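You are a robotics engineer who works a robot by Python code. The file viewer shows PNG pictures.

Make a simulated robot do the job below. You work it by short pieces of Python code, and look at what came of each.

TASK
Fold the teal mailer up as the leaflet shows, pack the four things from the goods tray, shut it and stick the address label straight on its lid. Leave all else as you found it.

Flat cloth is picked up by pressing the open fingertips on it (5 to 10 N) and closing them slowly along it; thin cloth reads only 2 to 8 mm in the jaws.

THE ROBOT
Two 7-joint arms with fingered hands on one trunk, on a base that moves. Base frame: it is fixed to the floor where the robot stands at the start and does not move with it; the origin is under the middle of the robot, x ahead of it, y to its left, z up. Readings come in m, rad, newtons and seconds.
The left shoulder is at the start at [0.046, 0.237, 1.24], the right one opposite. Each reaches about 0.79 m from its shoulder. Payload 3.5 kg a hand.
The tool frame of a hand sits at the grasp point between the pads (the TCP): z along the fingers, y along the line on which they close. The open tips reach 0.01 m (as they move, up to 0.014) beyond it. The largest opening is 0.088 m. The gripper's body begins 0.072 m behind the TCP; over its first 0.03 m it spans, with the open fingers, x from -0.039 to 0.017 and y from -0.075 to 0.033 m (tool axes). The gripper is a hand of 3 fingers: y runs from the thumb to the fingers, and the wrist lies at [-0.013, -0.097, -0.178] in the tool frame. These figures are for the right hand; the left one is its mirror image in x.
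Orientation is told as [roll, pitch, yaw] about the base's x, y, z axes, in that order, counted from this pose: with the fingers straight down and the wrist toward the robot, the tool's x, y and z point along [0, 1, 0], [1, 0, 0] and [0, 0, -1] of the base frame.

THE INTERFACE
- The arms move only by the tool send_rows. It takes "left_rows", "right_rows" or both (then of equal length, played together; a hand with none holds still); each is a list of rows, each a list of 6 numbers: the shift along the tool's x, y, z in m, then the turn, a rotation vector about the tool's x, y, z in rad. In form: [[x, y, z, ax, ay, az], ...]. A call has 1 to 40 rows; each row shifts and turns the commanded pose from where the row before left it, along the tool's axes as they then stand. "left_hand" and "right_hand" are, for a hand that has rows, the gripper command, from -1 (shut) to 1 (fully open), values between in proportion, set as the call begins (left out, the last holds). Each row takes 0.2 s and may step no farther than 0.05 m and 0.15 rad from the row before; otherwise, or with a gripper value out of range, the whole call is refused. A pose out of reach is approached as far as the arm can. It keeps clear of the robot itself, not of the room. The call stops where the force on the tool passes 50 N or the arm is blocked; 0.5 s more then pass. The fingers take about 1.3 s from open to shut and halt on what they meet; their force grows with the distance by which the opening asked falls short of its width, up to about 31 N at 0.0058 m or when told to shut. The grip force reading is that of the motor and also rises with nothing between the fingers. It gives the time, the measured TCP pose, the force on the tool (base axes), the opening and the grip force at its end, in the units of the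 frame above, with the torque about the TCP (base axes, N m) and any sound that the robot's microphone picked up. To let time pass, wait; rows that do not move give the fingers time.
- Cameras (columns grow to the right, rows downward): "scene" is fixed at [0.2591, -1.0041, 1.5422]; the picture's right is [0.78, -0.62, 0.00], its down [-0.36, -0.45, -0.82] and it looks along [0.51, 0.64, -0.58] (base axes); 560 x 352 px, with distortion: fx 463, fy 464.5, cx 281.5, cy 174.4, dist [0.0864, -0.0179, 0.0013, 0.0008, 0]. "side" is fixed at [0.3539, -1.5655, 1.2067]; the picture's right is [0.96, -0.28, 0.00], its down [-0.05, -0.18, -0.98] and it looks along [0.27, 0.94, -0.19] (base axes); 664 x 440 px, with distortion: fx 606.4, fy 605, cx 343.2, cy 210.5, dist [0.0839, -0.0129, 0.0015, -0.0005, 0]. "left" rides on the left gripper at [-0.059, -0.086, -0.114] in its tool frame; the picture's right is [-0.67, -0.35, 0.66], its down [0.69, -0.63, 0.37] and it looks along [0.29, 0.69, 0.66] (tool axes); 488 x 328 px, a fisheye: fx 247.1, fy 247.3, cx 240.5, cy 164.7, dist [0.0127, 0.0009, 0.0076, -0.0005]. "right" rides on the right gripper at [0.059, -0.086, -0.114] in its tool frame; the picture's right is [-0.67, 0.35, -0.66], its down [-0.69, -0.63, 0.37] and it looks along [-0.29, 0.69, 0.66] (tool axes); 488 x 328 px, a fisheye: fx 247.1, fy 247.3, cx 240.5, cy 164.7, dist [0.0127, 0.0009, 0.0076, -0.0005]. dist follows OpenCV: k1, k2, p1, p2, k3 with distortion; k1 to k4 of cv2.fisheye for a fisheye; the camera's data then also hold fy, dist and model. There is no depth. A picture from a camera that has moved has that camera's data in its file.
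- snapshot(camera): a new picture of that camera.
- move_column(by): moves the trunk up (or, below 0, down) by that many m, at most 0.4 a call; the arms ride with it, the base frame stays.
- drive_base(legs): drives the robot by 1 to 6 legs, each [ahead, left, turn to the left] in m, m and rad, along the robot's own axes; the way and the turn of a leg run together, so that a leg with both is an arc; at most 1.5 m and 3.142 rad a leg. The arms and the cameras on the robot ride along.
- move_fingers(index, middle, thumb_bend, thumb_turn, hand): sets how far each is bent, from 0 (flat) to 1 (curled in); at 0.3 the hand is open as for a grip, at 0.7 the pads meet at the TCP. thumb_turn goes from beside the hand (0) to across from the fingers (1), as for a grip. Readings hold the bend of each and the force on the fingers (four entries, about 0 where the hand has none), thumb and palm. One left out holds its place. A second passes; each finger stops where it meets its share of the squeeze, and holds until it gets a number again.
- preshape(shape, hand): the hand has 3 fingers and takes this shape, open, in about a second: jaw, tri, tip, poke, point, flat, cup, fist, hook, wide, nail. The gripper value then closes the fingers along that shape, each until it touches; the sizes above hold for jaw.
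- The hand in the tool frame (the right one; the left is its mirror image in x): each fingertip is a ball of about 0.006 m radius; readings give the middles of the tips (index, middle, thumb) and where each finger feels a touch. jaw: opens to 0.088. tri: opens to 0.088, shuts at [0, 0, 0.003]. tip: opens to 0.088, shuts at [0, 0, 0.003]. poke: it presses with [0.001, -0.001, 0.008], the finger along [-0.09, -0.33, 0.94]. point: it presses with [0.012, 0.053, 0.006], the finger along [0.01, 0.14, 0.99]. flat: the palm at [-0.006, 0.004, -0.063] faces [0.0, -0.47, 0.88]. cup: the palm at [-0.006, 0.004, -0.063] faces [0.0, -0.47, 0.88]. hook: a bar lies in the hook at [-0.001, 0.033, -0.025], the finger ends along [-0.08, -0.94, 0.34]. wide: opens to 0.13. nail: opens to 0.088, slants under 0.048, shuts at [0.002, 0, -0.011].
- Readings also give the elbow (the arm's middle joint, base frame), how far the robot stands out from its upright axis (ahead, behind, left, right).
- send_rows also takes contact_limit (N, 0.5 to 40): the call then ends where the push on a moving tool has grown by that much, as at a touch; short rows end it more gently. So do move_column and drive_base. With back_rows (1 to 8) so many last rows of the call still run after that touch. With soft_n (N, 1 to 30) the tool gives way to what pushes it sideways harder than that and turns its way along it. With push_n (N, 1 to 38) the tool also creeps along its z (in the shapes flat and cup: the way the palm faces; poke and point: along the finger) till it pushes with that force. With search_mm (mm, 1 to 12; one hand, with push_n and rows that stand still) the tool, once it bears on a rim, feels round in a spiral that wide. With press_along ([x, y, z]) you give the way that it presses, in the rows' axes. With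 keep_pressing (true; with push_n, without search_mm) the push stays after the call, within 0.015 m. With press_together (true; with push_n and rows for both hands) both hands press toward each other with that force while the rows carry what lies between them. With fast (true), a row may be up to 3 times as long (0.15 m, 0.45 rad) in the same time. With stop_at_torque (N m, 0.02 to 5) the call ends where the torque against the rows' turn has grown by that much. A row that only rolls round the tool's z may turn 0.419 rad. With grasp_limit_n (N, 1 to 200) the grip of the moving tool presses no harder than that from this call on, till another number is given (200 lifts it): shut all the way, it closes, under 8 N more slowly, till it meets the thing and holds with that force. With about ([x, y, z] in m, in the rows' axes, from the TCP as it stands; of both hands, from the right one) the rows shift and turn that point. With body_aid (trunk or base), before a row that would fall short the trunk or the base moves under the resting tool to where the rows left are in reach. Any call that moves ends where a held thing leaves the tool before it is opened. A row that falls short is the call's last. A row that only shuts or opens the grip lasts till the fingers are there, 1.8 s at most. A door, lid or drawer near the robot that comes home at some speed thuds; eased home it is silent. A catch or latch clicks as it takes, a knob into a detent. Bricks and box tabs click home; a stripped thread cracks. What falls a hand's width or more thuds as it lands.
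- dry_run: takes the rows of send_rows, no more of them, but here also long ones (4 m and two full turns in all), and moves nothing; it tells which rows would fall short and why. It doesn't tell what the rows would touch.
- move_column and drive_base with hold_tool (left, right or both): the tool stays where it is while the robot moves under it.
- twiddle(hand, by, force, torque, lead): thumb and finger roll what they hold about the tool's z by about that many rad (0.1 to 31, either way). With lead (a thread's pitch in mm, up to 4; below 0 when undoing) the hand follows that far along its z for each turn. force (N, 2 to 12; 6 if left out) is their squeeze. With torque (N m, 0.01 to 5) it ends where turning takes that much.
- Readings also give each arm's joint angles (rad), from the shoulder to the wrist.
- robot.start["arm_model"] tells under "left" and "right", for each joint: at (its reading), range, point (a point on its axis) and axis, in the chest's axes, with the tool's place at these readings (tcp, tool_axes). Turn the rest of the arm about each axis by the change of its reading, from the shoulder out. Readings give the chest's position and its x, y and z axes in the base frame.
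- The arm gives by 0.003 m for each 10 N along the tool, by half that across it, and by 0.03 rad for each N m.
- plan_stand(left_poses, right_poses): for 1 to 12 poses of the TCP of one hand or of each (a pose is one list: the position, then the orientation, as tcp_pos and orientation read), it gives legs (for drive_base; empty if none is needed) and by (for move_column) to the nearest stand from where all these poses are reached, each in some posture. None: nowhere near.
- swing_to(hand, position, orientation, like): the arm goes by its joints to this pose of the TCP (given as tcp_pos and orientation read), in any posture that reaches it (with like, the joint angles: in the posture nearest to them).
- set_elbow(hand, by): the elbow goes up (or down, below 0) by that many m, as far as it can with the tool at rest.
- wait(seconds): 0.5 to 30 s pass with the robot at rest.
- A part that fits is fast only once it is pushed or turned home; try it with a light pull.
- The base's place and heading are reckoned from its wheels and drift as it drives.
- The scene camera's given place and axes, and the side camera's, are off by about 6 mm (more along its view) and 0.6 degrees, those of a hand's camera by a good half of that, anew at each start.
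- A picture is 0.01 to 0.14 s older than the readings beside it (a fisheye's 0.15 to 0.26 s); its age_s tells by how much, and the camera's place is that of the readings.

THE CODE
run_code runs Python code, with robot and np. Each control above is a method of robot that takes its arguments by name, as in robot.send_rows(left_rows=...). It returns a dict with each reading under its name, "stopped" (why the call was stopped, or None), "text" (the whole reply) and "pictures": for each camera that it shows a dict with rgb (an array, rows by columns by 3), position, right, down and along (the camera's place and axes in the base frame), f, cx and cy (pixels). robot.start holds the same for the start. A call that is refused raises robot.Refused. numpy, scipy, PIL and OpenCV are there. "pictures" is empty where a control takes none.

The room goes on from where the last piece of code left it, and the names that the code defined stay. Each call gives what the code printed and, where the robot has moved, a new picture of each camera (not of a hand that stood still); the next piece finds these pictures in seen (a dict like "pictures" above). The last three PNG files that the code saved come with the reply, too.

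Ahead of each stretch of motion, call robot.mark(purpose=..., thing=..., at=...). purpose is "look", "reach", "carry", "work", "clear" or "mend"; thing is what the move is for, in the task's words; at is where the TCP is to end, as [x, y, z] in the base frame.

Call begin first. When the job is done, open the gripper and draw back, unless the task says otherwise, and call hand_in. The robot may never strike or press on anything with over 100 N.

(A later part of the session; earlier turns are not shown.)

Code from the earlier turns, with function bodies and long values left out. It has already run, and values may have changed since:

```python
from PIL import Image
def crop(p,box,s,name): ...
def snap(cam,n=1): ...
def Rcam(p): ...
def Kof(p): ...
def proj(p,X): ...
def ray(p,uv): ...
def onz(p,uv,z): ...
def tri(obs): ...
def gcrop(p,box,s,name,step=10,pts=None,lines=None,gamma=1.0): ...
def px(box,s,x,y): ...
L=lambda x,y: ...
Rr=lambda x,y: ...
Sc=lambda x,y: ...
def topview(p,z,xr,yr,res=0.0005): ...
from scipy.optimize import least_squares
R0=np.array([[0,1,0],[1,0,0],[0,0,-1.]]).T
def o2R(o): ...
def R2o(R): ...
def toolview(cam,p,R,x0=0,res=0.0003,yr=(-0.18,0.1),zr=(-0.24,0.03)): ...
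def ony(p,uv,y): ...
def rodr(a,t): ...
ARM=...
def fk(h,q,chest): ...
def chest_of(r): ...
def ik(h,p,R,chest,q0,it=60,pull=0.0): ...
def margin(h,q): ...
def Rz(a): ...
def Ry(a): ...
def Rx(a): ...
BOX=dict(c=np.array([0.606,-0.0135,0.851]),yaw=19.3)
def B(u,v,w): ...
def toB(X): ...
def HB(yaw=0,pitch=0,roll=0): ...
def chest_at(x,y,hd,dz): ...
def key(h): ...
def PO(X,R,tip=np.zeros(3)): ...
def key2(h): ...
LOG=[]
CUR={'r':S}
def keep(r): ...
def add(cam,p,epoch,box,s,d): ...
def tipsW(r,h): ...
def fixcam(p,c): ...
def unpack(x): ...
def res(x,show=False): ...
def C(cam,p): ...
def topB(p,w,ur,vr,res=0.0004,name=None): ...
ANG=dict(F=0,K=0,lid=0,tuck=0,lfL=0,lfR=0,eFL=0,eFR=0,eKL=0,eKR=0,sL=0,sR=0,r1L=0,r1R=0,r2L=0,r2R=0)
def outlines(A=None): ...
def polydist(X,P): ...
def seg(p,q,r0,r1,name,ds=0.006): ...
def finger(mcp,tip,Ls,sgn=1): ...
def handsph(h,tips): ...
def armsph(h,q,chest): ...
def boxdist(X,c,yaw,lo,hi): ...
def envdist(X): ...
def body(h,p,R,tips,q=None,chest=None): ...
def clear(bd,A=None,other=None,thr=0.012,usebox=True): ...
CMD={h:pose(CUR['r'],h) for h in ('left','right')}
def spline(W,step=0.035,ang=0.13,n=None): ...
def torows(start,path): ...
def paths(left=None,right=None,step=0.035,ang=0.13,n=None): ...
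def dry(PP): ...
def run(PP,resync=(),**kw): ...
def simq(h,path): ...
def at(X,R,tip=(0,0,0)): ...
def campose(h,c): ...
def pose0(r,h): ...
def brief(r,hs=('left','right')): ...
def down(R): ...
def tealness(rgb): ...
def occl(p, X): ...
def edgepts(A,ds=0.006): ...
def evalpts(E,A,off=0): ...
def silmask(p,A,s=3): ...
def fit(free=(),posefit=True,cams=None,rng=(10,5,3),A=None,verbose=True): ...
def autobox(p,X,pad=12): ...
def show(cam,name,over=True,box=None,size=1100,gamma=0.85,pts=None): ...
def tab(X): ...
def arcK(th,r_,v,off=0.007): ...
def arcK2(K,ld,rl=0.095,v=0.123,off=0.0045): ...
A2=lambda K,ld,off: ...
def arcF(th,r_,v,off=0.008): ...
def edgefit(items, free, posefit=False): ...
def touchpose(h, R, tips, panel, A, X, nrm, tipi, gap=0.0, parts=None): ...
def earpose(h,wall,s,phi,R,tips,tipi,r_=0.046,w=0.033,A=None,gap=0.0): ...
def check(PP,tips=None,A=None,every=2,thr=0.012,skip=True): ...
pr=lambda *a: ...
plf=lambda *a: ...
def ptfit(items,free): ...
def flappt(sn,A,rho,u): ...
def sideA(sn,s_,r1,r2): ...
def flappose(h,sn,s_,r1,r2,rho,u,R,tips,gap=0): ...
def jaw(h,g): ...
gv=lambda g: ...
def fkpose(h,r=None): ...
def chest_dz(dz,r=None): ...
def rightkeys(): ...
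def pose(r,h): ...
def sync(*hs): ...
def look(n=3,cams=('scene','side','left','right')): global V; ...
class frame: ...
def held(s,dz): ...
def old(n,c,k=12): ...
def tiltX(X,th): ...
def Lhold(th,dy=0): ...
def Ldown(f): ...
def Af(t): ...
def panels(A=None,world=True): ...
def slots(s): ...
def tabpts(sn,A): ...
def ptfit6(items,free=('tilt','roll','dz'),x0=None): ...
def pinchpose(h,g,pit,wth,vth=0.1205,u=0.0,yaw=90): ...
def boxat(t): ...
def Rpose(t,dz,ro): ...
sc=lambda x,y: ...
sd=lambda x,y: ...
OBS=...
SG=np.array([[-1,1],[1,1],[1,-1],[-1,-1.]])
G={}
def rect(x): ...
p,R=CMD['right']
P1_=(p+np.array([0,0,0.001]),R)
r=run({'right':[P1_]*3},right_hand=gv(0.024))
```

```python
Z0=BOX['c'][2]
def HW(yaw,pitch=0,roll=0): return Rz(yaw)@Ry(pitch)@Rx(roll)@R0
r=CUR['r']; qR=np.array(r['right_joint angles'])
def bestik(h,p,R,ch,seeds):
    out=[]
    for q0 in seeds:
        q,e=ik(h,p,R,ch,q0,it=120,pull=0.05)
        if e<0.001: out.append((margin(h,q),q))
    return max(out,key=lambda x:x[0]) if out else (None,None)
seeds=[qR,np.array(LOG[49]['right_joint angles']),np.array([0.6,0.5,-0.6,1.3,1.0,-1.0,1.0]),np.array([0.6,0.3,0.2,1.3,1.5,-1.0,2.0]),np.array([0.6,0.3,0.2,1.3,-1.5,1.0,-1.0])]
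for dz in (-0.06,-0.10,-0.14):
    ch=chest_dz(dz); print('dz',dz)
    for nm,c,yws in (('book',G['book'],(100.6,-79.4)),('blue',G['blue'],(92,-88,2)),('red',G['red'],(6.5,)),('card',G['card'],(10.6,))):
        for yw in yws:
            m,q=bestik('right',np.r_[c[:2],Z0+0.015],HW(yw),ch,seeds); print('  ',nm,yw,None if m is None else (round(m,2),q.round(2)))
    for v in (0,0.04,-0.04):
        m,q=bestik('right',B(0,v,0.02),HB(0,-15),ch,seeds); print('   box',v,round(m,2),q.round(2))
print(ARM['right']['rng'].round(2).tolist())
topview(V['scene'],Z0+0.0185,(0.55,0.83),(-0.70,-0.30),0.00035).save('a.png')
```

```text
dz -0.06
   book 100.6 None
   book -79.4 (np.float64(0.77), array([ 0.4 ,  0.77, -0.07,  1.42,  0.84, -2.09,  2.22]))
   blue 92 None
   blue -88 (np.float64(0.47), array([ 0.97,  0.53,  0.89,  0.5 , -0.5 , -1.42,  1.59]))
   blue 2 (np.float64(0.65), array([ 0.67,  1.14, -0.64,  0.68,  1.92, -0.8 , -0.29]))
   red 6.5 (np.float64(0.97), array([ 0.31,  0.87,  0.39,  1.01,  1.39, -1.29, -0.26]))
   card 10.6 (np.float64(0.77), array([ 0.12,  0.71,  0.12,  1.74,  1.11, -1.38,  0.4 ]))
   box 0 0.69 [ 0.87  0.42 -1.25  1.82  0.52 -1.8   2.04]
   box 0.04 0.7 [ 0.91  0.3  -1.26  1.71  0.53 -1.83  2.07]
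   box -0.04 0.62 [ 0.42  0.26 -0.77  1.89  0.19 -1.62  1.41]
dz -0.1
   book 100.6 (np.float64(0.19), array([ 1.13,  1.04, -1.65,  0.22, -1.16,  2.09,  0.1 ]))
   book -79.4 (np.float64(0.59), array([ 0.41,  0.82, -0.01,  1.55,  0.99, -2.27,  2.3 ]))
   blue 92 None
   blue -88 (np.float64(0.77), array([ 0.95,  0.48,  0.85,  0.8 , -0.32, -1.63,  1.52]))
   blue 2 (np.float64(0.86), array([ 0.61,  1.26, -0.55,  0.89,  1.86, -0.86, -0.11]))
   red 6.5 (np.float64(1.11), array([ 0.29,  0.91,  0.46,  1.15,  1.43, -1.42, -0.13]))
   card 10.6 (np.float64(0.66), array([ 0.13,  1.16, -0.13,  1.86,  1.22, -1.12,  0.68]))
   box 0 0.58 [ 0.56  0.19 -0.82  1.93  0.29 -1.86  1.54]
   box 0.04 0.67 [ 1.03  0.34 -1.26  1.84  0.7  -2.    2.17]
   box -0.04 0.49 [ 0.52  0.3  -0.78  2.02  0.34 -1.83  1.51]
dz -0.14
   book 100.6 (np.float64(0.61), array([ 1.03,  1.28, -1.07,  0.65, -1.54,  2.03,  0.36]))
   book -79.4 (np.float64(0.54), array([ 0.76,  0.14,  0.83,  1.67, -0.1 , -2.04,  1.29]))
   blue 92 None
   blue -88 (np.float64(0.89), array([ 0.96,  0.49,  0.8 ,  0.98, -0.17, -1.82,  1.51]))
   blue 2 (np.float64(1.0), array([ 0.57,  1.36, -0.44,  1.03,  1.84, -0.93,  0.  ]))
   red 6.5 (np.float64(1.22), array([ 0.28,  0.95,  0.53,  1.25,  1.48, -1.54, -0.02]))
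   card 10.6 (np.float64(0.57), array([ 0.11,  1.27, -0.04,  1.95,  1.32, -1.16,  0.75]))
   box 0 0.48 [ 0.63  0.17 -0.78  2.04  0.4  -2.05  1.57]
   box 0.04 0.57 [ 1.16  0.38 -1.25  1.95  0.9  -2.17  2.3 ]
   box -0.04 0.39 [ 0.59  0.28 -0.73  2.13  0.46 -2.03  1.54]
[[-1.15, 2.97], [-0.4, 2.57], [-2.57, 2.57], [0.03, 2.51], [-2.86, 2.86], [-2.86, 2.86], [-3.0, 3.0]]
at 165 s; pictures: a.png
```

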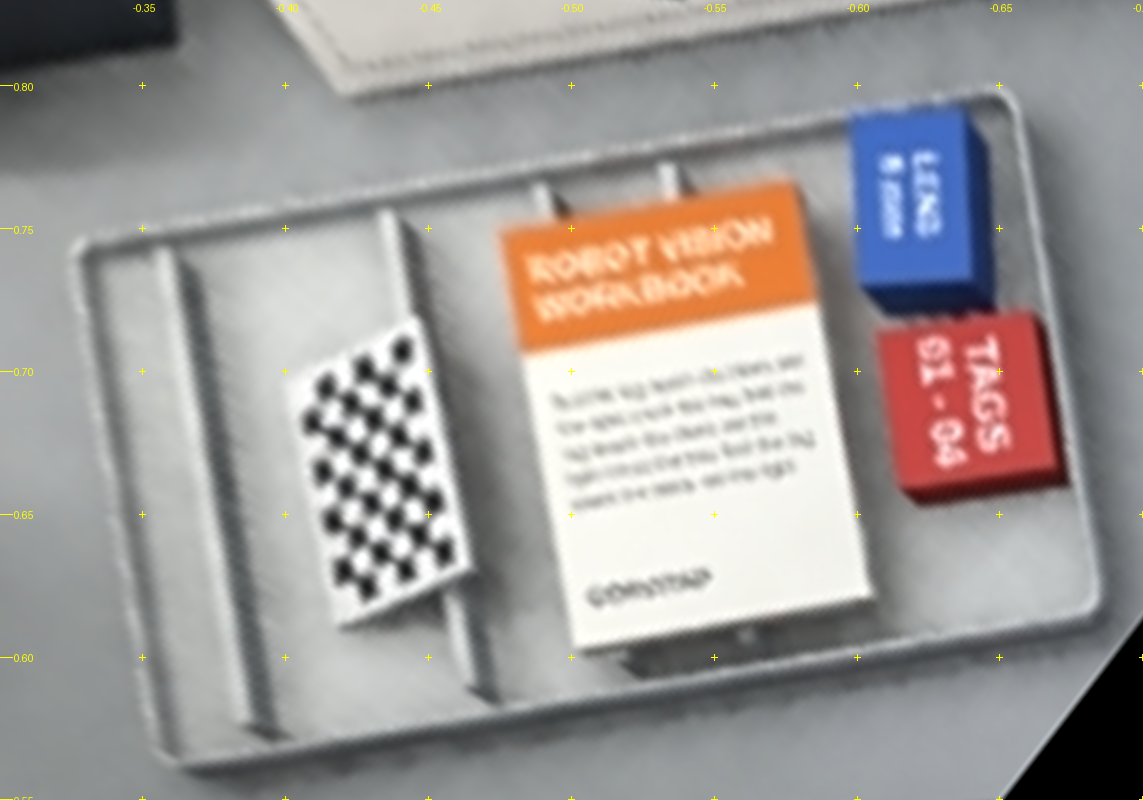

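```python
LF=[tri([(V['scene'],a),(V['side'],b)]) for a,b in (((307.5,216),(394.5,270)),((356.5,88.5),(455.5,143.5)),((495.5,323),(537.5,340)))]
for X,e in LF: print(X.round(3),e)
a,b,c=[x[0] for x in LF]; LEAF=np.array([a,b,b+c-a,c])
_envdist=envdist
def envdist(X):
    D=_envdist(X); D['leaflet']=polydist(X,LEAF); t=G['tray']; Y=(X-np.r_[t[:2],Z0])@Rz(t[3]); hx,hy=t[4]/2,t[5]/2; c=np.r_[t[:2],Z0]
    D['tray']=boxdist(X,c,t[3],(-hx,-hy,0),(hx,hy,0.003))
    D['rim']=np.min([boxdist(X,c,t[3],lo,hi) for lo,hi in (((-hx,-hy,0),(-hx+.004,hy,.014)),((hx-.004,-hy,0),(hx,hy,.014)),((-hx,-hy,0),(hx,-hy+.004,.014)),((-hx,hy-.004,0),(hx,hy,.014)))],0)
    for k in INTRAY:
        g=G[k]; Y=(X-g[:3])@(Rz(g[3])@Rx(g[6])); D[k]=np.linalg.norm(np.maximum(np.abs(Y-[0,0,-TH[k]/2])-[g[4]/2,g[5]/2,TH[k]/2],0),axis=1)
    return D
INTRAY=['book','card','red','blue']; TH=dict(book=0.005,card=0.004,red=0.0155,blue=0.0195)
p,R=CMD['right']; ub=Rz(BOX['yaw']); gb=G['book']
WR=[(p+ub@np.array([-0.002,0.002,0.035]),R),(p+ub@np.array([-0.012,0.002,0.078]),Rz(-4)@R),(B(-0.005,-0.19,0.135),HB(55)),(np.array([0.645,-0.37,1.015]),HW(-5)),(np.r_[gb[:2],Z0+0.185],HW(gb[3]-90))]
PP=paths(right=WR,step=0.03,ang=0.145); n=len(PP['right']); print(n)
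pl,Rl=CMD['left']; Ls=(pl+ub@np.array([-0.005,0.04,0.03]),Rl)
PP['left']=spline([(pl,Rl),(pl+np.array([0,0,0.018]),Rl),Ls],n=5); PP['left']=[(pl,Rl)]*4+PP['left']+[Ls]*(n-9)
check({'right':PP['right']},every=2,thr=0.015); dry(PP); print(simq('right',PP['right'])[-1])
```

```text
[ 0.808 -0.407  0.843] [array([-0.1,  0.1]), array([ 0.2, -0.1])]
[ 0.952 -0.385  1.106] [array([ 0.1, -0.1]), array([-0.1,  0.1])]
[ 0.878 -0.82   0.844] [array([-0.9,  0.7]), array([ 1. , -0.7])]
24
0  (still) left index3~r1L:0 index3~r2L:0 middle3~r1L:0 index3~sL:1 middle3~r2L:1 middle3~sL:2 middle3~eKL:11 middle2~r1L:12 middle2~r2L:12 index2~r1L:13 index2~r2L:13
0 right m0.27 e0.000 index3~r2R:5 middle3~r2R:6 thumb2~eKR:9 thumb2~sR:9 index3~eKR:12 index3~sR:12 middle3~eKR:13 middle3~sR:13 thumb2~r1R:13
2  (still) left index3~r1L:0 index3~r2L:0 middle3~r1L:0 index3~sL:1 middle3~r2L:1 middle3~sL:2 middle3~eKL:11 middle2~r1L:12 middle2~r2L:12 index2~r1L:13 index2~r2L:13
2 right m0.27 e0.000 
4  (still) left index3~r1L:0 index3~r2L:0 middle3~r1L:0 index3~sL:1 middle3~r2L:1 middle3~sL:2 middle3~eKL:11 middle2~r1L:12 middle2~r2L:12 index2~r1L:13 index2~r2L:13
4 right m0.23 e0.000 
6  (still) left index3~r1L:0 index3~r2L:0 middle3~r1L:0 index3~sL:1 middle3~r2L:1 middle3~sL:2 middle3~eKL:11 middle2~r1L:12 middle2~r2L:12 index2~r1L:13 index2~r2L:13
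6 right m0.18 e0.000 
8  (still) left index3~r1L:0 index3~r2L:0 middle3~r1L:0 index3~sL:1 middle3~r2L:1 middle3~sL:2 middle3~eKL:11 middle2~r1L:12 middle2~r2L:12 index2~r1L:13 index2~r2L:13
8 right m0.18 e0.000 
10  (still) left index3~r1L:0 index3~r2L:0 middle3~r1L:0 index3~sL:1 middle3~r2L:1 middle3~sL:2 middle3~eKL:11 middle2~r1L:12 middle2~r2L:12 index2~r1L:13 index2~r2L:13
10 right m0.32 e0.000 
12  (still) left index3~r1L:0 index3~r2L:0 middle3~r1L:0 index3~sL:1 middle3~r2L:1 middle3~sL:2 middle3~eKL:11 middle2~r1L:12 middle2~r2L:12 index2~r1L:13 index2~r2L:13
12 right m0.43 e0.000 
14  (still) left index3~r1L:0 index3~r2L:0 middle3~r1L:0 index3~sL:1 middle3~r2L:1 middle3~sL:2 middle3~eKL:11 middle2~r1L:12 middle2~r2L:12 index2~r1L:13 index2~r2L:13
14 right m0.43 e0.000 
16  (still) left index3~r1L:0 index3~r2L:0 middle3~r1L:0 index3~sL:1 middle3~r2L:1 middle3~sL:2 middle3~eKL:11 middle2~r1L:12 middle2~r2L:12 index2~r1L:13 index2~r2L:13
16 right m0.47 e0.000 
18  (still) left index3~r1L:0 index3~r2L:0 middle3~r1L:0 index3~sL:1 middle3~r2L:1 middle3~sL:2 middle3~eKL:11 middle2~r1L:12 middle2~r2L:12 index2~r1L:13 index2~r2L:13
18 right m0.55 e0.000 
20  (still) left index3~r1L:0 index3~r2L:0 middle3~r1L:0 index3~sL:1 middle3~r2L:1 middle3~sL:2 middle3~eKL:11 middle2~r1L:12 middle2~r2L:12 index2~r1L:13 index2~r2L:13
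20 right m0.65 e0.000 
22  (still) left index3~r1L:0 index3~r2L:0 middle3~r1L:0 index3~sL:1 middle3~r2L:1 middle3~sL:2 middle3~eKL:11 middle2~r1L:12 middle2~r2L:12 index2~r1L:13 index2~r2L:13
22 right m0.51 e0.000 
23  (still) left index3~r1L:0 index3~r2L:0 middle3~r1L:0 index3~sL:1 middle3~r2L:1 middle3~sL:2 middle3~eKL:11 middle2~r1L:12 middle2~r2L:12 index2~r1L:13 index2~r2L:13
23 right m0.45 e0.000 
every row is in reach
left fingertips at the last pose, as now bent (base frame): [[0.572, 0.128, 0.938], [0.586, 0.13, 0.939], [0.571, 0.162, 0.938]]
right fingertips at the last pose, as now bent (base frame): [[0.687, -0.558, 1.025], [0.673, -0.562, 1.025], [0.676, -0.525, 1.026]]
(array([ 1.28109996,  1.4369224 , -1.59013636,  1.544003  ,  1.61830085,
       -1.67286714,  2.55554779]), np.float64(9.719626630007638e-06))
at 165 s; pictures: scene, side
```

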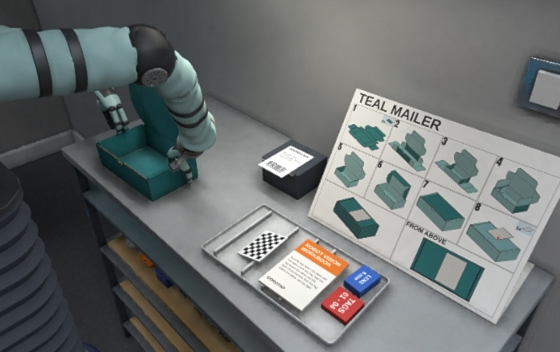

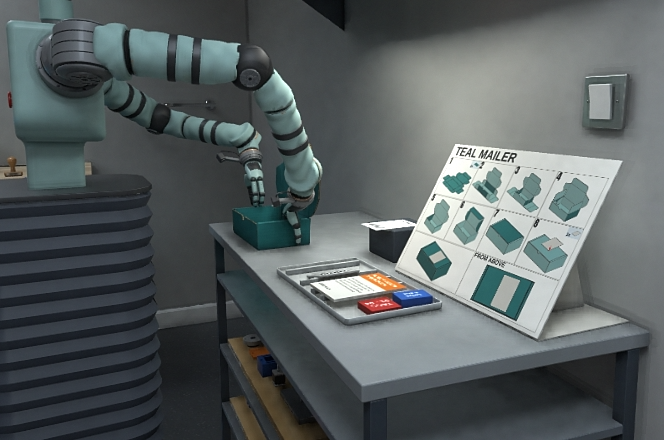

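```python
robot.mark(purpose='reach',thing='workbook in the goods tray',at=[float(gb[0]),float(gb[1]),float(Z0+0.095)])
r=run(PP,resync=('left',))
r=keep(robot.preshape(shape='wide',hand='right'))
r=keep(robot.move_column(by=-0.09,hold_tool='left')); sync('left','right'); brief(r)
print(r['right_fingertips'],r['right_opening'],r['right_shape'],pose(r,'right')[0],r['right_orientation'],r['chest position'])
look(6); fit(('K',),rng=(6,4,3),cams=['scene','side','left'])
def gl(k): X=rect(G[k]); return np.r_[X,X[:1]]
gcrop(V['right'],(0,0,488,328),2.6,'a.png',20,lines=[gl(k) for k in G]); gcrop(V['left'],(0,0,488,328),2.4,'b.png',20,gamma=0.7)
```

```text
t 170.8 stopped: None
  right box [ -13.1 -531.6  185.8] err [-3.9 -0.2  0.8] 0.5 Fbox [ 0.1 -0.2  0.3] open 0.0244 ff [0.0, 0.0, 0.0, 0.0, 0.1, 0.0] q [1.676, 1.4, -2.149, 1.573, 1.681, -1.445, 2.564] elb [0.4176, -0.5232, 1.3649]
    tips box [[-8.4, -548.6, 182.9], [-21.4, -550.3, 182.6], [-13.1, -514.0, 183.2]] bend [0.6, 0.59, 0.59, 1.0]
  left box [ -6.6 165.5  99.2] err [0. 0. 0.] 0.0 Fbox [-0.3 -0.2 -0.3] open 0.0228 ff [0.0, 0.0, 0.0, 0.0, 0.0, 0.1] q [0.836, 0.93, -0.977, 1.585, 2.072, -1.173, -0.677] elb [0.3196, 0.387, 1.167]
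    tips box [[-11.3, 148.5, 95.7], [3.6, 148.5, 96.7], [-6.7, 183.2, 96.6]] bend [0.6, 0.6, 0.59, 1.0]
t 173.8 stopped: None
  left box [ -6.5 166.  102.5] err [0. 0. 0.] 0.0 Fbox [-0.   0.4 -0.4] open 0.0228 ff [0.0, 0.0, 0.1, 0.1, 0.0, 0.0] q [1.007, 1.124, -0.915, 1.831, 2.178, -1.241, -0.459] elb [0.331, 0.4159, 1.1264]
    tips box [[-11.1, 148.9, 99.0], [3.8, 149.0, 100.0], [-6.5, 183.6, 99.8]] bend [0.6, 0.6, 0.59, 1.0]
  right box [ -12.4 -531.9   98.2] err [0. 0. 0.] 0.0 Fbox [ 0.2 -0.6 -0.4] open 0.1297 ff [0.0, 0.0, 0.0, 0.0, 0.0, 0.0] q [1.319, 1.559, -1.543, 1.689, 1.625, -1.723, 2.616] elb [0.4031, -0.5564, 1.2327]
    tips box [[-5.8, -602.3, 110.6], [-20.1, -603.3, 109.8], [-13.9, -461.4, 110.5]] bend [0.13, 0.15, 0.0, 1.0]
[[0.0052, 0.0706, -0.0121], [-0.0092, 0.0713, -0.0112], [-0.0001, -0.0704, -0.0127]] 0.1297 wide [ 0.67867154 -0.54337153  0.93886909] [-0.004, -0.002, -1.391] [0.1553, -0.0768, 1.1804]
fit [ 0.6065 -0.0168  0.8407] 9.32 {'K': (np.float64(84.0), np.float64(0.1))} n [('scene', 77), ('side', 307), ('left', 307)] rms 0.53
at 174 s; pictures: scene, right, left, side, a.png, b.png
```

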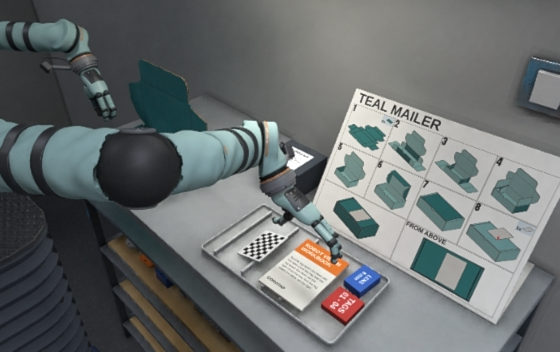

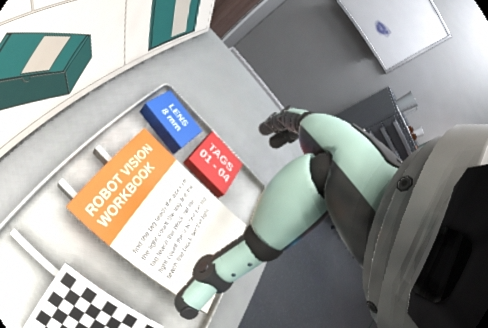

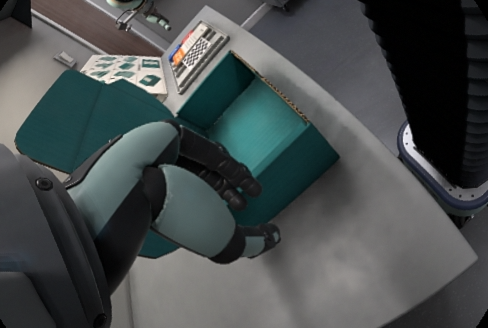

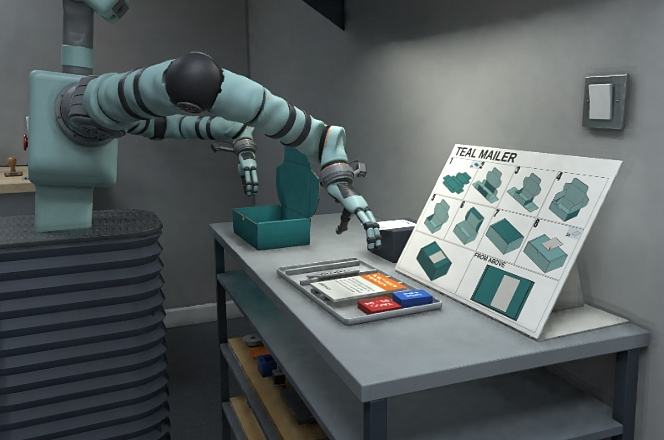

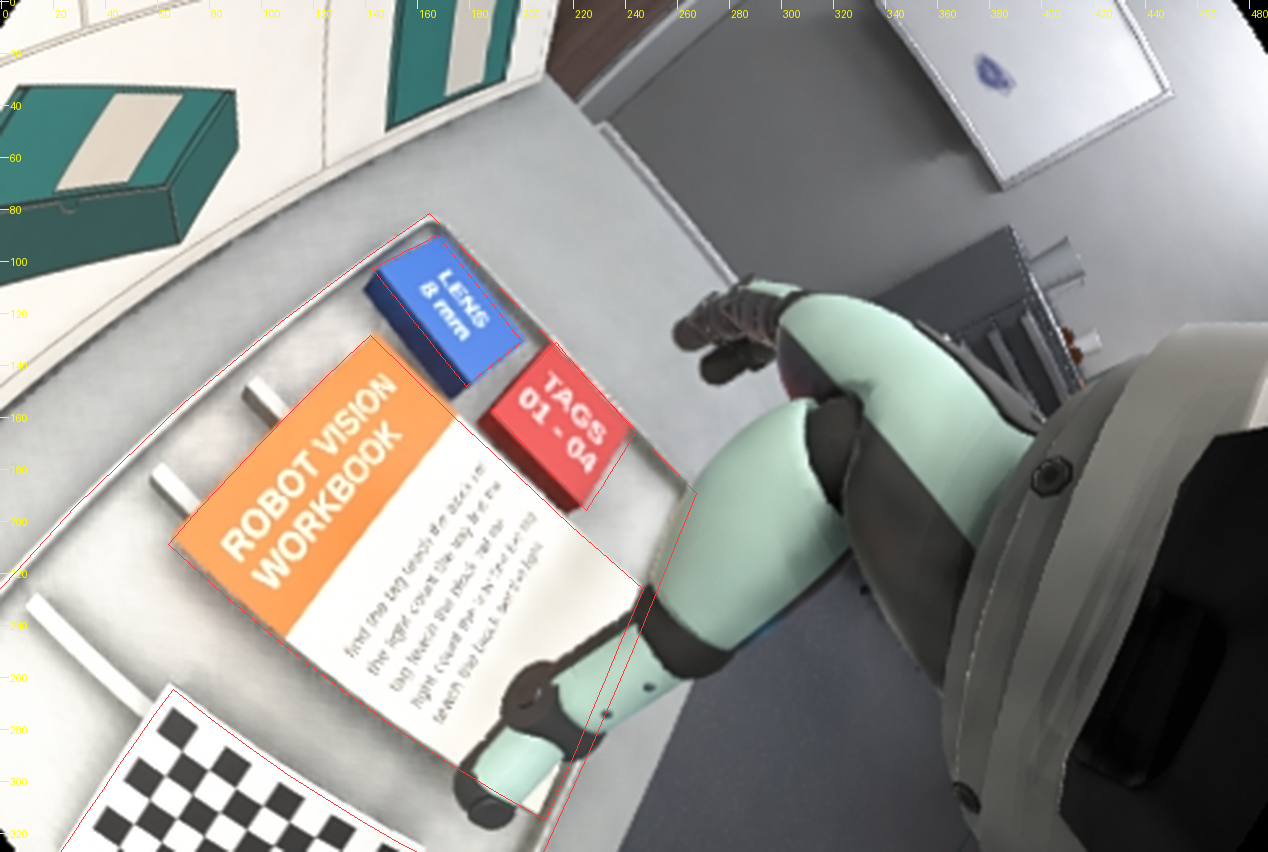

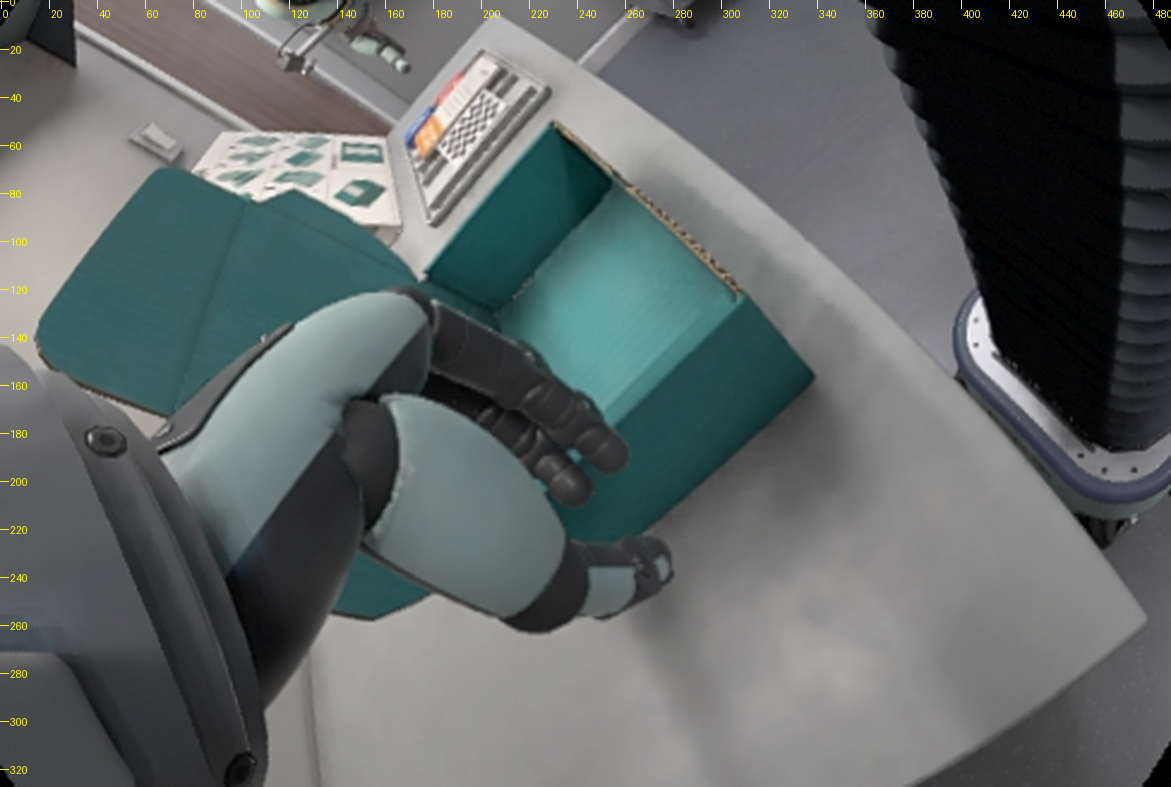

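```python
look(8,('right','scene','side')); VT=dict(V)
gcrop(V['right'],(125,70,265,210),8,'a.png',10,gamma=1.0); gcrop(V['right'],(0,190,240,328),5,'b.png',10,gamma=1.6)
```

```text
at 174 s; pictures: a.png, b.png
```

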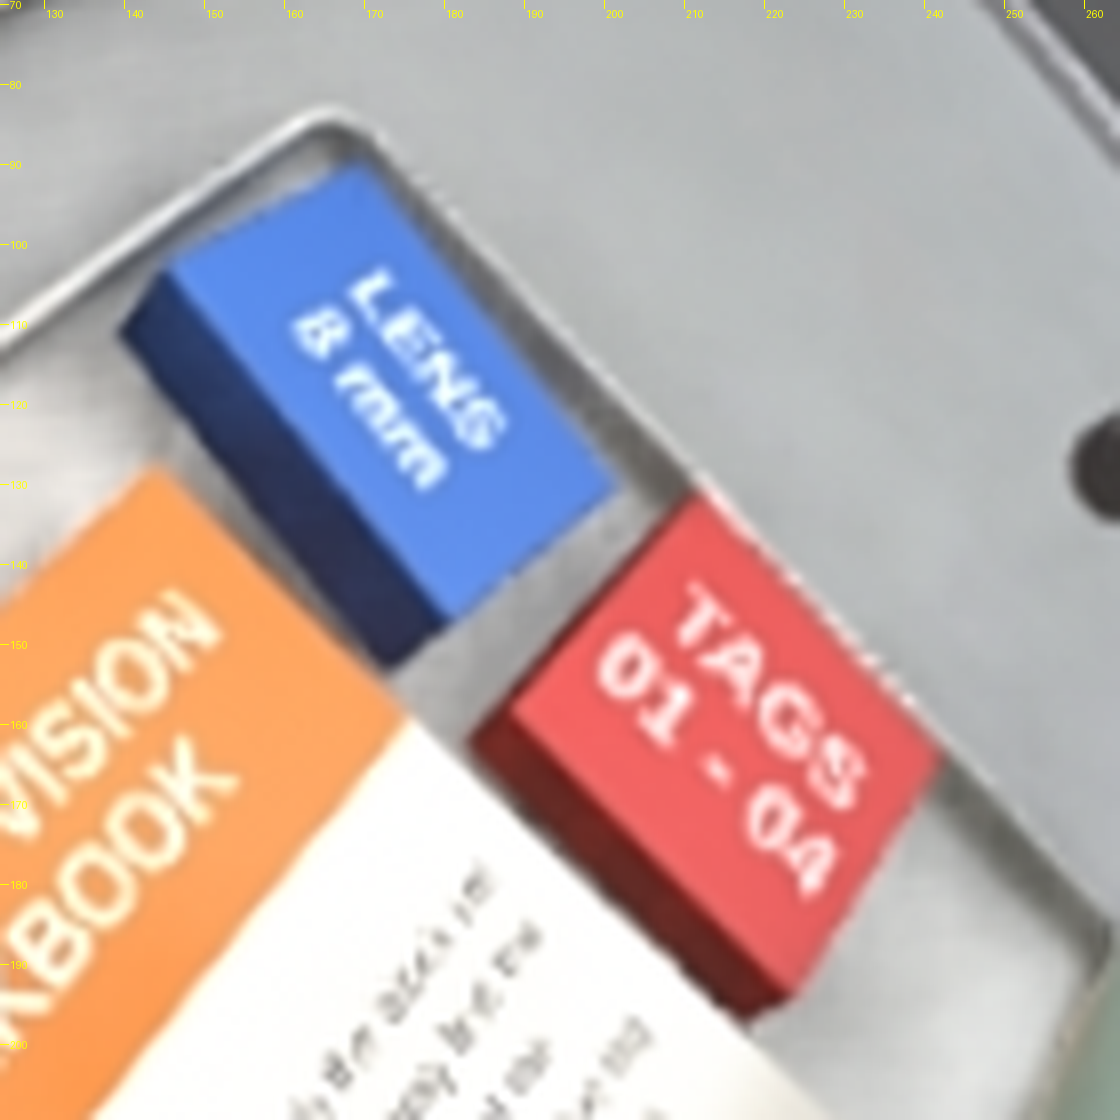

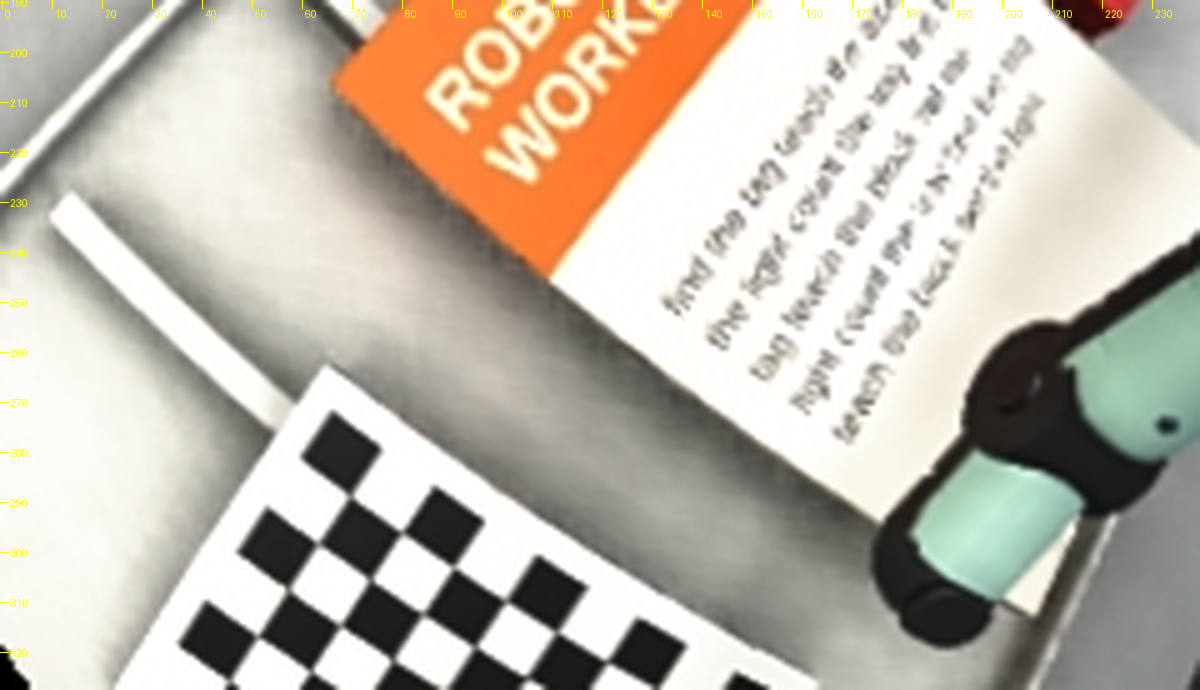

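```python
ra=lambda x,y:(125+x/8-.5,70+y/8-.5); rb=lambda x,y:(x/5-.5,190+y/5-.5)
OR={'book':[rb(1036,611),rb(332,82),ra(157,460),None],'red':[ra(795,995),ra(511,709),ra(698,484),ra(945,757)],'blue':[ra(453,625),ra(170,266),ra(359,160),ra(620,487)],'card':[None,None,rb(327,364),None]}
for k in OR:
    a,b=OBS[k]
    def f(x):
        X=rect(x); e=[proj(VT['scene'],X)-[sc(*q) for q in a]]+[proj(VT['side'],X[i])-sd(*q) for i,q in enumerate(b) if q]+[1.5*(proj(VT['right'],X[i])-q) for i,q in enumerate(OR[k]) if q]
        return np.r_[np.concatenate(e).ravel(),x[6]*(0.001 if k=='card' else 10)]
    s_=least_squares(f,G[k],x_scale=[.01,.01,.01,5,.01,.01,5]); x=s_.x; G[k]=x
    print(k,'c',x[:2].round(4),'h',round(x[2]-Z0,4),'yaw',round(x[3],1),'size',x[4:6].round(4),'roll',round(x[6],1),'rms',np.sqrt(np.mean(s_.fun**2)).round(2))
# bottoms
for k,i,uv in (('blue',1,ra(118,333)),('red',1,ra(466,741))):
    X=rect(G[k])[i]; hs=np.arange(-0.005,0.02,0.0002); e=[np.linalg.norm(proj(VT['right'],np.r_[X[:2],Z0+h])[0]-uv) for h in hs]; print(k,'bottom h',hs[np.argmin(e)].round(4),min(e).round(2))
gb=G['book']; Y=(rect(G['red'])-gb[:3])@Rz(gb[3]); print('red in book frame',Y.round(4)); print('card in book frame',((rect(G['card'])-gb[:3])@Rz(gb[3])).round(4))
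print('rail end',onz(VT['right'],np.array([rb(62,203),rb(280,412)]),Z0+0.017))
def wide(g,h='right'):
    z=np.interp(g,[0.06,0.088,0.105,0.115,0.13],[0.003,0.002,-0.002,-0.0055,-0.012]); T=jaw(h,g); T[:,2]=z+np.array([0,0.0005,-0.0007]); return T
gw=lambda g: float(g/0.065-1)
Rg=HW(gb[3]-90); Tw=wide(0.114); Pg=at(np.r_[gb[:2],gb[2]-0.0040]+Rz(gb[3])@[0,0.001,0],Rg,[-0.001,0,-0.002])
print(Pg[0],clear(body('right',*Pg,Tw),usebox=False,thr=0.012)); print(robot.dry_run(right_rows=[[0]*6])['text'],tipsW(CUR['r'],'right').round(4))
```

```text
book c [ 0.6831 -0.5438] h 0.0224 yaw 9.9 size [0.146  0.1031] roll -0.0 rms 0.87
red c [ 0.6908 -0.6376] h 0.018 yaw 7.5 size [0.0555 0.0545] roll -0.0 rms 0.79
blue c [ 0.7573 -0.6214] h 0.0237 yaw 2.4 size [0.0586 0.0389] roll -0.0 rms 0.47
card c [ 0.6653 -0.4308] h 0.0167 yaw 10.4 size [0.0914 0.0641] roll -14.8 rms 0.59
blue bottom h 0.0074 0.11
red bottom h 0.0064 0.24
red in book frame [[-0.0351 -0.0652 -0.0044]
 [ 0.0203 -0.0676 -0.0044]
 [ 0.018  -0.1221 -0.0044]
 [-0.0374 -0.1197 -0.0044]]
card in book frame [[-0.044   0.1451 -0.0139]
 [ 0.0475  0.1458 -0.0139]
 [ 0.048   0.0838  0.0024]
 [-0.0435  0.0831  0.0024]]
rail end [[ 0.75741614 -0.43682467  0.85769609]
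 [ 0.71548397 -0.44338457  0.85769609]]
[ 0.68389596 -0.54269229  0.85711459] middle3~red:-1 index3~red:0 index3~book:4 middle3~book:4 thumb2~book:5 index2~book:11 middle2~red:12 thumb2~card:12
every row is in reach
right fingertips at the last pose, as now bent (base frame): [[0.697, -0.61, 0.95], [0.683, -0.614, 0.949], [0.666, -0.473, 0.95]] [[ 0.6964 -0.6118  0.9513]
 [ 0.6824 -0.6151  0.9505]
 [ 0.666  -0.4741  0.9512]]
at 174 s; pictures: scene, side
```

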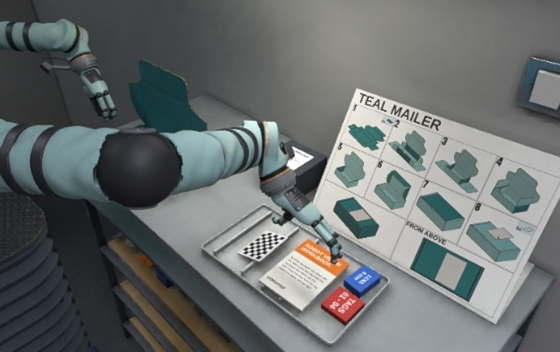

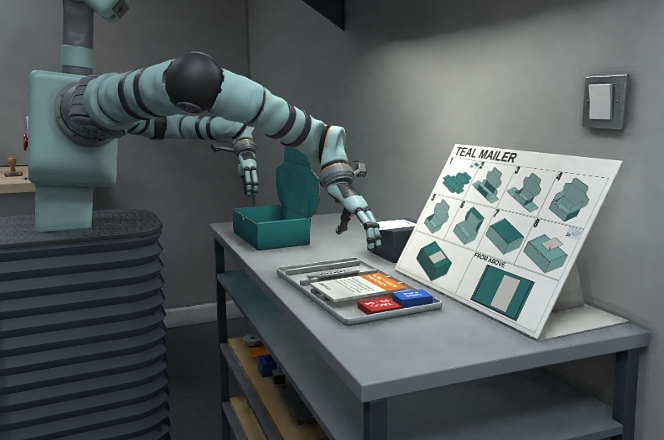

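```python
Tw=wide(0.111); Pg=at(np.r_[gb[:2],gb[2]+0.014]+Rz(gb[3])@[0,-0.0592,0],Rg,[-0.001,Tw[0,1],Tw[0,2]])
PP=paths(right=[Pg],step=0.018); print(len(PP['right']))
r=run(PP,right_hand=gw(0.111)); print(r['right_fingertips'])
inG=lambda k,X:((np.array(X)-G[k][:3])@(Rz(G[k][3])@Rx(G[k][6]))*1000).round(1)
print('tips in book frame',inG('book',tipsW(r,'right')).tolist())
look(5,('right','scene','side')); gcrop(V['right'],(60,60,400,328),3.4,'a.png',20,lines=[gl(k) for k in G],pts=tipsW(r,'right')); gcrop(V['scene'],(250,215,380,330),8,'b.png',10,pts=tipsW(r,'right')); gcrop(V['side'],(300,240,420,320),9,'c.png',10,pts=tipsW(r,'right'))
```

```text
4
t 175.0 stopped: None
  right box [  -9.4 -529.3   31.3] err [-0.6  0.9 -1. ] 0.2 Fbox [-0.2 -0.1 -0.5] open 0.1109 ff [0.1, 0.0, 0.1, 0.0, 0.0, 0.1] q [1.206, 1.443, -1.566, 1.59, 1.511, -1.59, 2.641] elb [0.4265, -0.5476, 1.1987]
    tips box [[-3.6, -585.5, 34.0], [-18.1, -587.9, 33.1], [-9.7, -472.1, 35.2]] bend [0.27, 0.25, 0.0, 1.0]
[[0.0053, 0.0563, -0.0027], [-0.0092, 0.0585, -0.0018], [0.0002, -0.0572, -0.0038]]
tips in book frame [[5.6, -53.2, 11.5], [-8.9, -55.3, 10.7], [0.8, 60.3, 12.8]]
at 175 s; pictures: scene, right, side, a.png, b.png, c.png
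```

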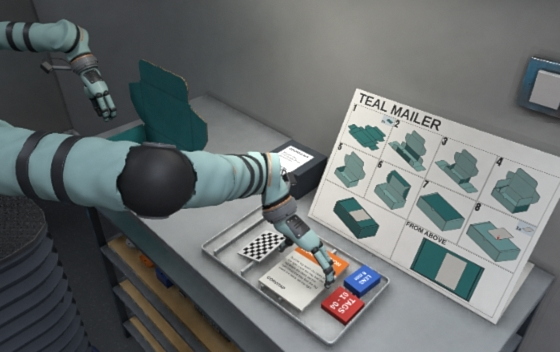

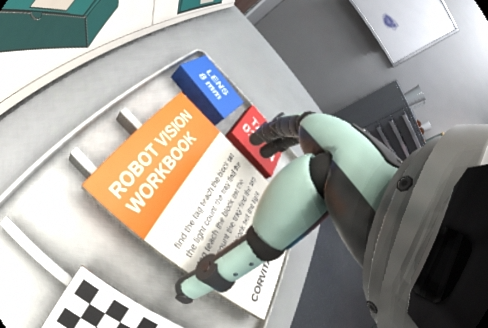

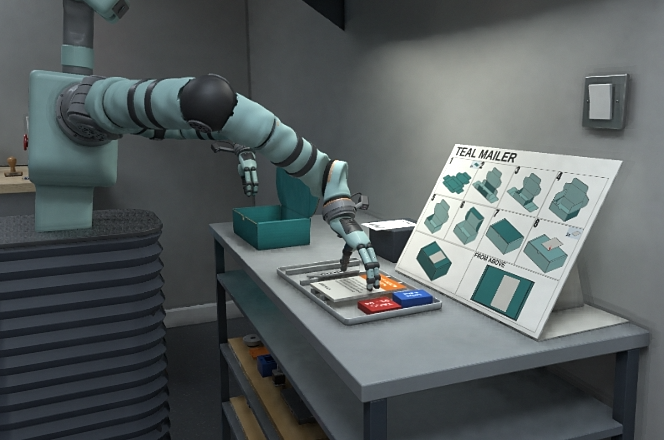

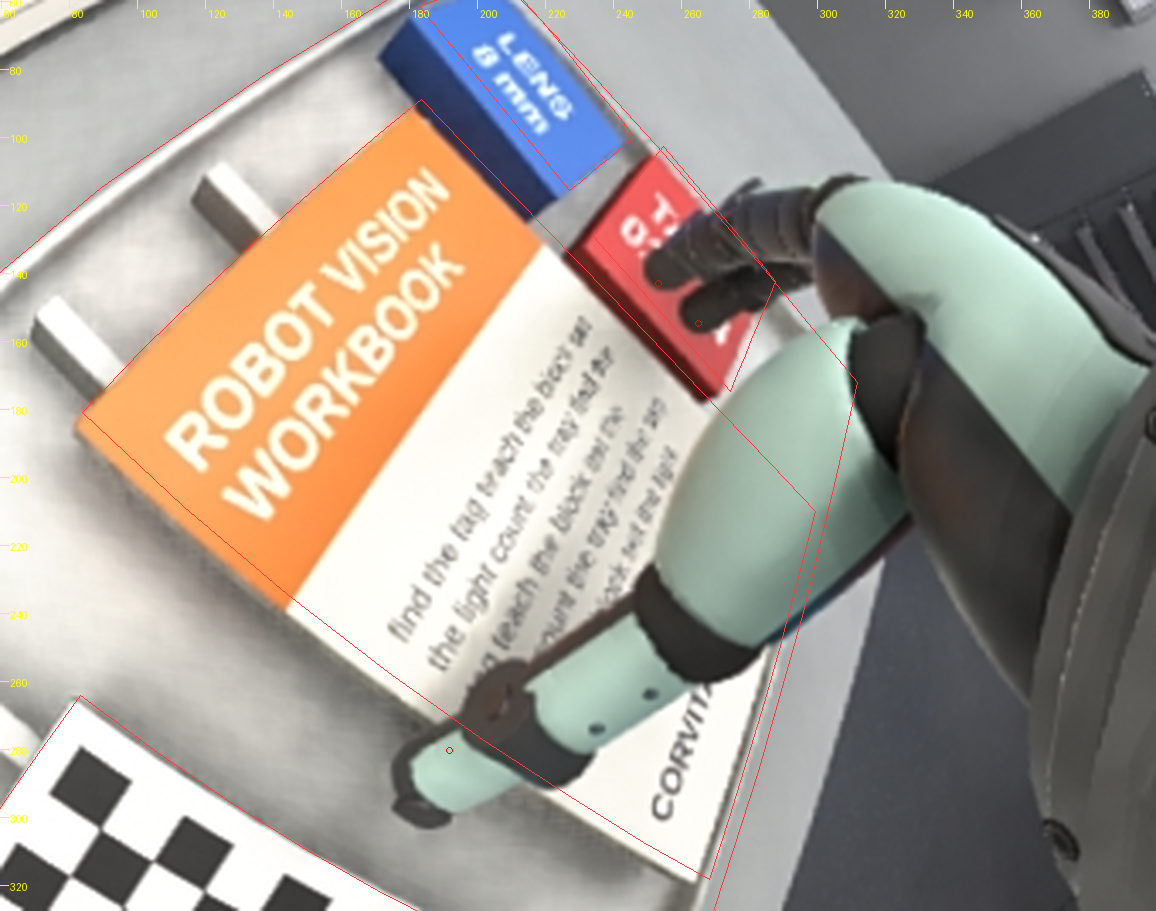

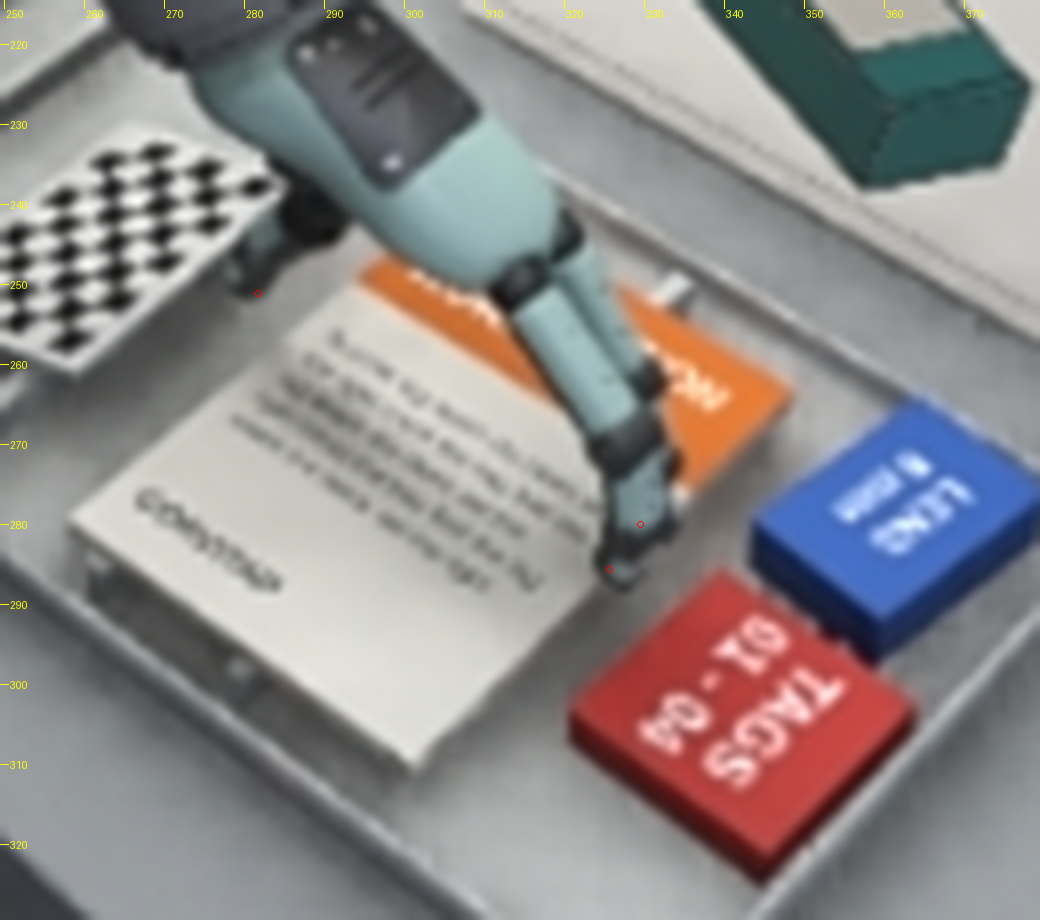

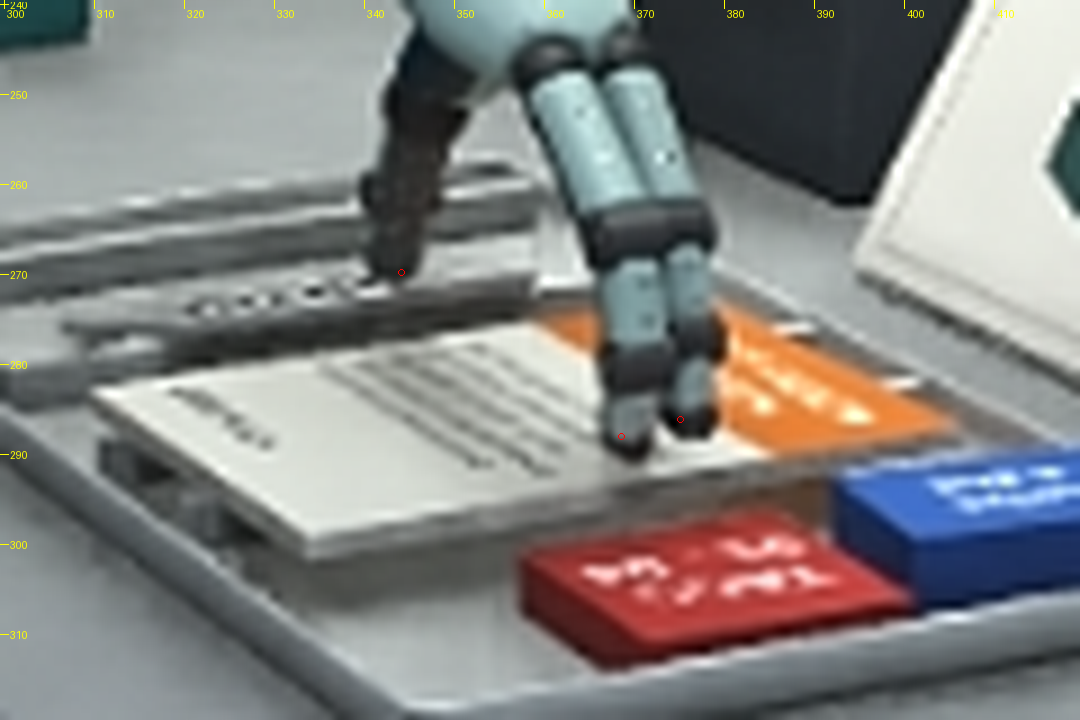

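```python
def tipsnow(h):
    t=robot.dry_run(**{h+'_rows':[[0]*6]})['text']; return np.array(eval(t.split('(base frame):')[1].strip().split('\n')[0]))
print(inG('book',tipsnow('right')).tolist())
rc=lambda x,y:(60+x/3.4-.5,60+y/3.4-.5)
def f(x):
    X=rect(np.r_[x,0]); O=X[1]+(X[0]-X[1])*0.29
    e=[proj(V['right'],X[i])[0]-q for i,q in ((0,rc(696,882)),(1,rc(76,426)),(2,rc(416,107)))]
    e+=[proj(VT['right'],X[i])[0]-q for i,q in enumerate(OR['book']) if q]
    return np.r_[np.concatenate(e),(x[4:6]-[0.147,0.104])*1000,(x[2]-gb[2])*100]
s_=least_squares(f,gb[:6],x_scale=[.01,.01,.01,5,.01,.01]); print(s_.x.round(4),(s_.x-gb[:6]).round(4),s_.fun.round(1))
```

```text
[[6.8, -53.1, 11.9], [-7.6, -54.7, 10.9], [1.4, 60.5, 12.9]]
[ 0.6829 -0.545   0.859  10.0765  0.147   0.1052] [-0.0002 -0.0011 -0.0041  0.13    0.001   0.002 ] [ 0.8 -0.7  0.7 -1.4 -0.1 -0.4 -0.9  0.9 -0.4  1.4 -0.8  1.5 -0.   1.2
 -0.4]
at 175 s; pictures: scene, side
```

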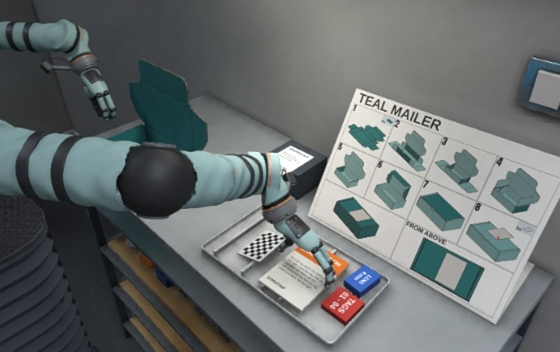

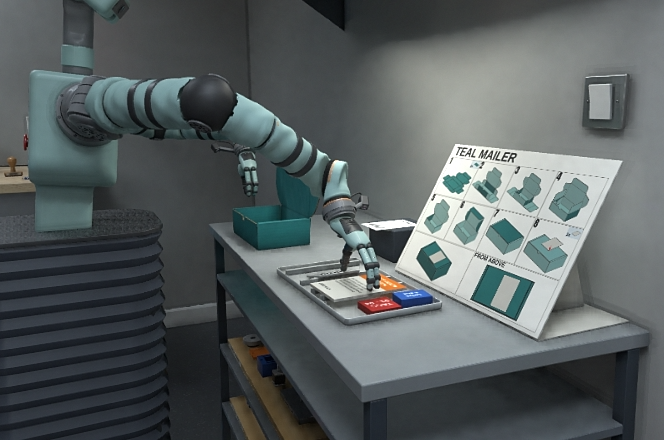

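```python
p,R=pose(CUR['r'],'right')
for T in ([0.0006,-0.0512,0.0011],[0.0002,-0.0572,-0.0038],[0,-0.0615,-0.005],[-0.0001,-0.0704,-0.0127],[0.0053,0.0487,0.0031],[0.0053,0.0563,-0.0027],[0.0053,0.0615,-0.004],[0.0052,0.0706,-0.0121]): print(T,proj(V['right'],p+R@np.array(T))[0].round(1))
s=robot.snapshot(camera='right'); print(s['pictures']['right'].get('age_s'),s.get('t'),np.array(s['pictures']['right']['position'])-V['right']['position'])
a=gcrop(old(749,'right',12),(160,110,310,328),3,'a.png',20); b=gcrop(s['pictures']['right'],(160,110,310,328),3,'a.png',20); c=gcrop(VT['right'],(160,110,310,328),3,'a.png',20)
im=Image.new('RGB',(1360,660)); im.paste(a,(0,0)); im.paste(b,(452,0)); im.paste(c,(904,0)); im.save('a.png')
```

```text
[0.0006, -0.0512, 0.0011] [191.4 270.3]
[0.0002, -0.0572, -0.0038] [191.8 280.2]
[0, -0.0615, -0.005] [189.7 287.6]
[-0.0001, -0.0704, -0.0127] [190.1 304.3]
[0.0053, 0.0487, 0.0031] [245.  151.8]
[0.0053, 0.0563, -0.0027] [253.2 143. ]
[0.0053, 0.0615, -0.004] [256.3 138.6]
[0.0052, 0.0706, -0.0121] [266.7 128.1]
0.195 None [ 0.00382475 -0.00484568 -0.00103243]
right 749_right.png 4
at 175 s; pictures: a.png
```

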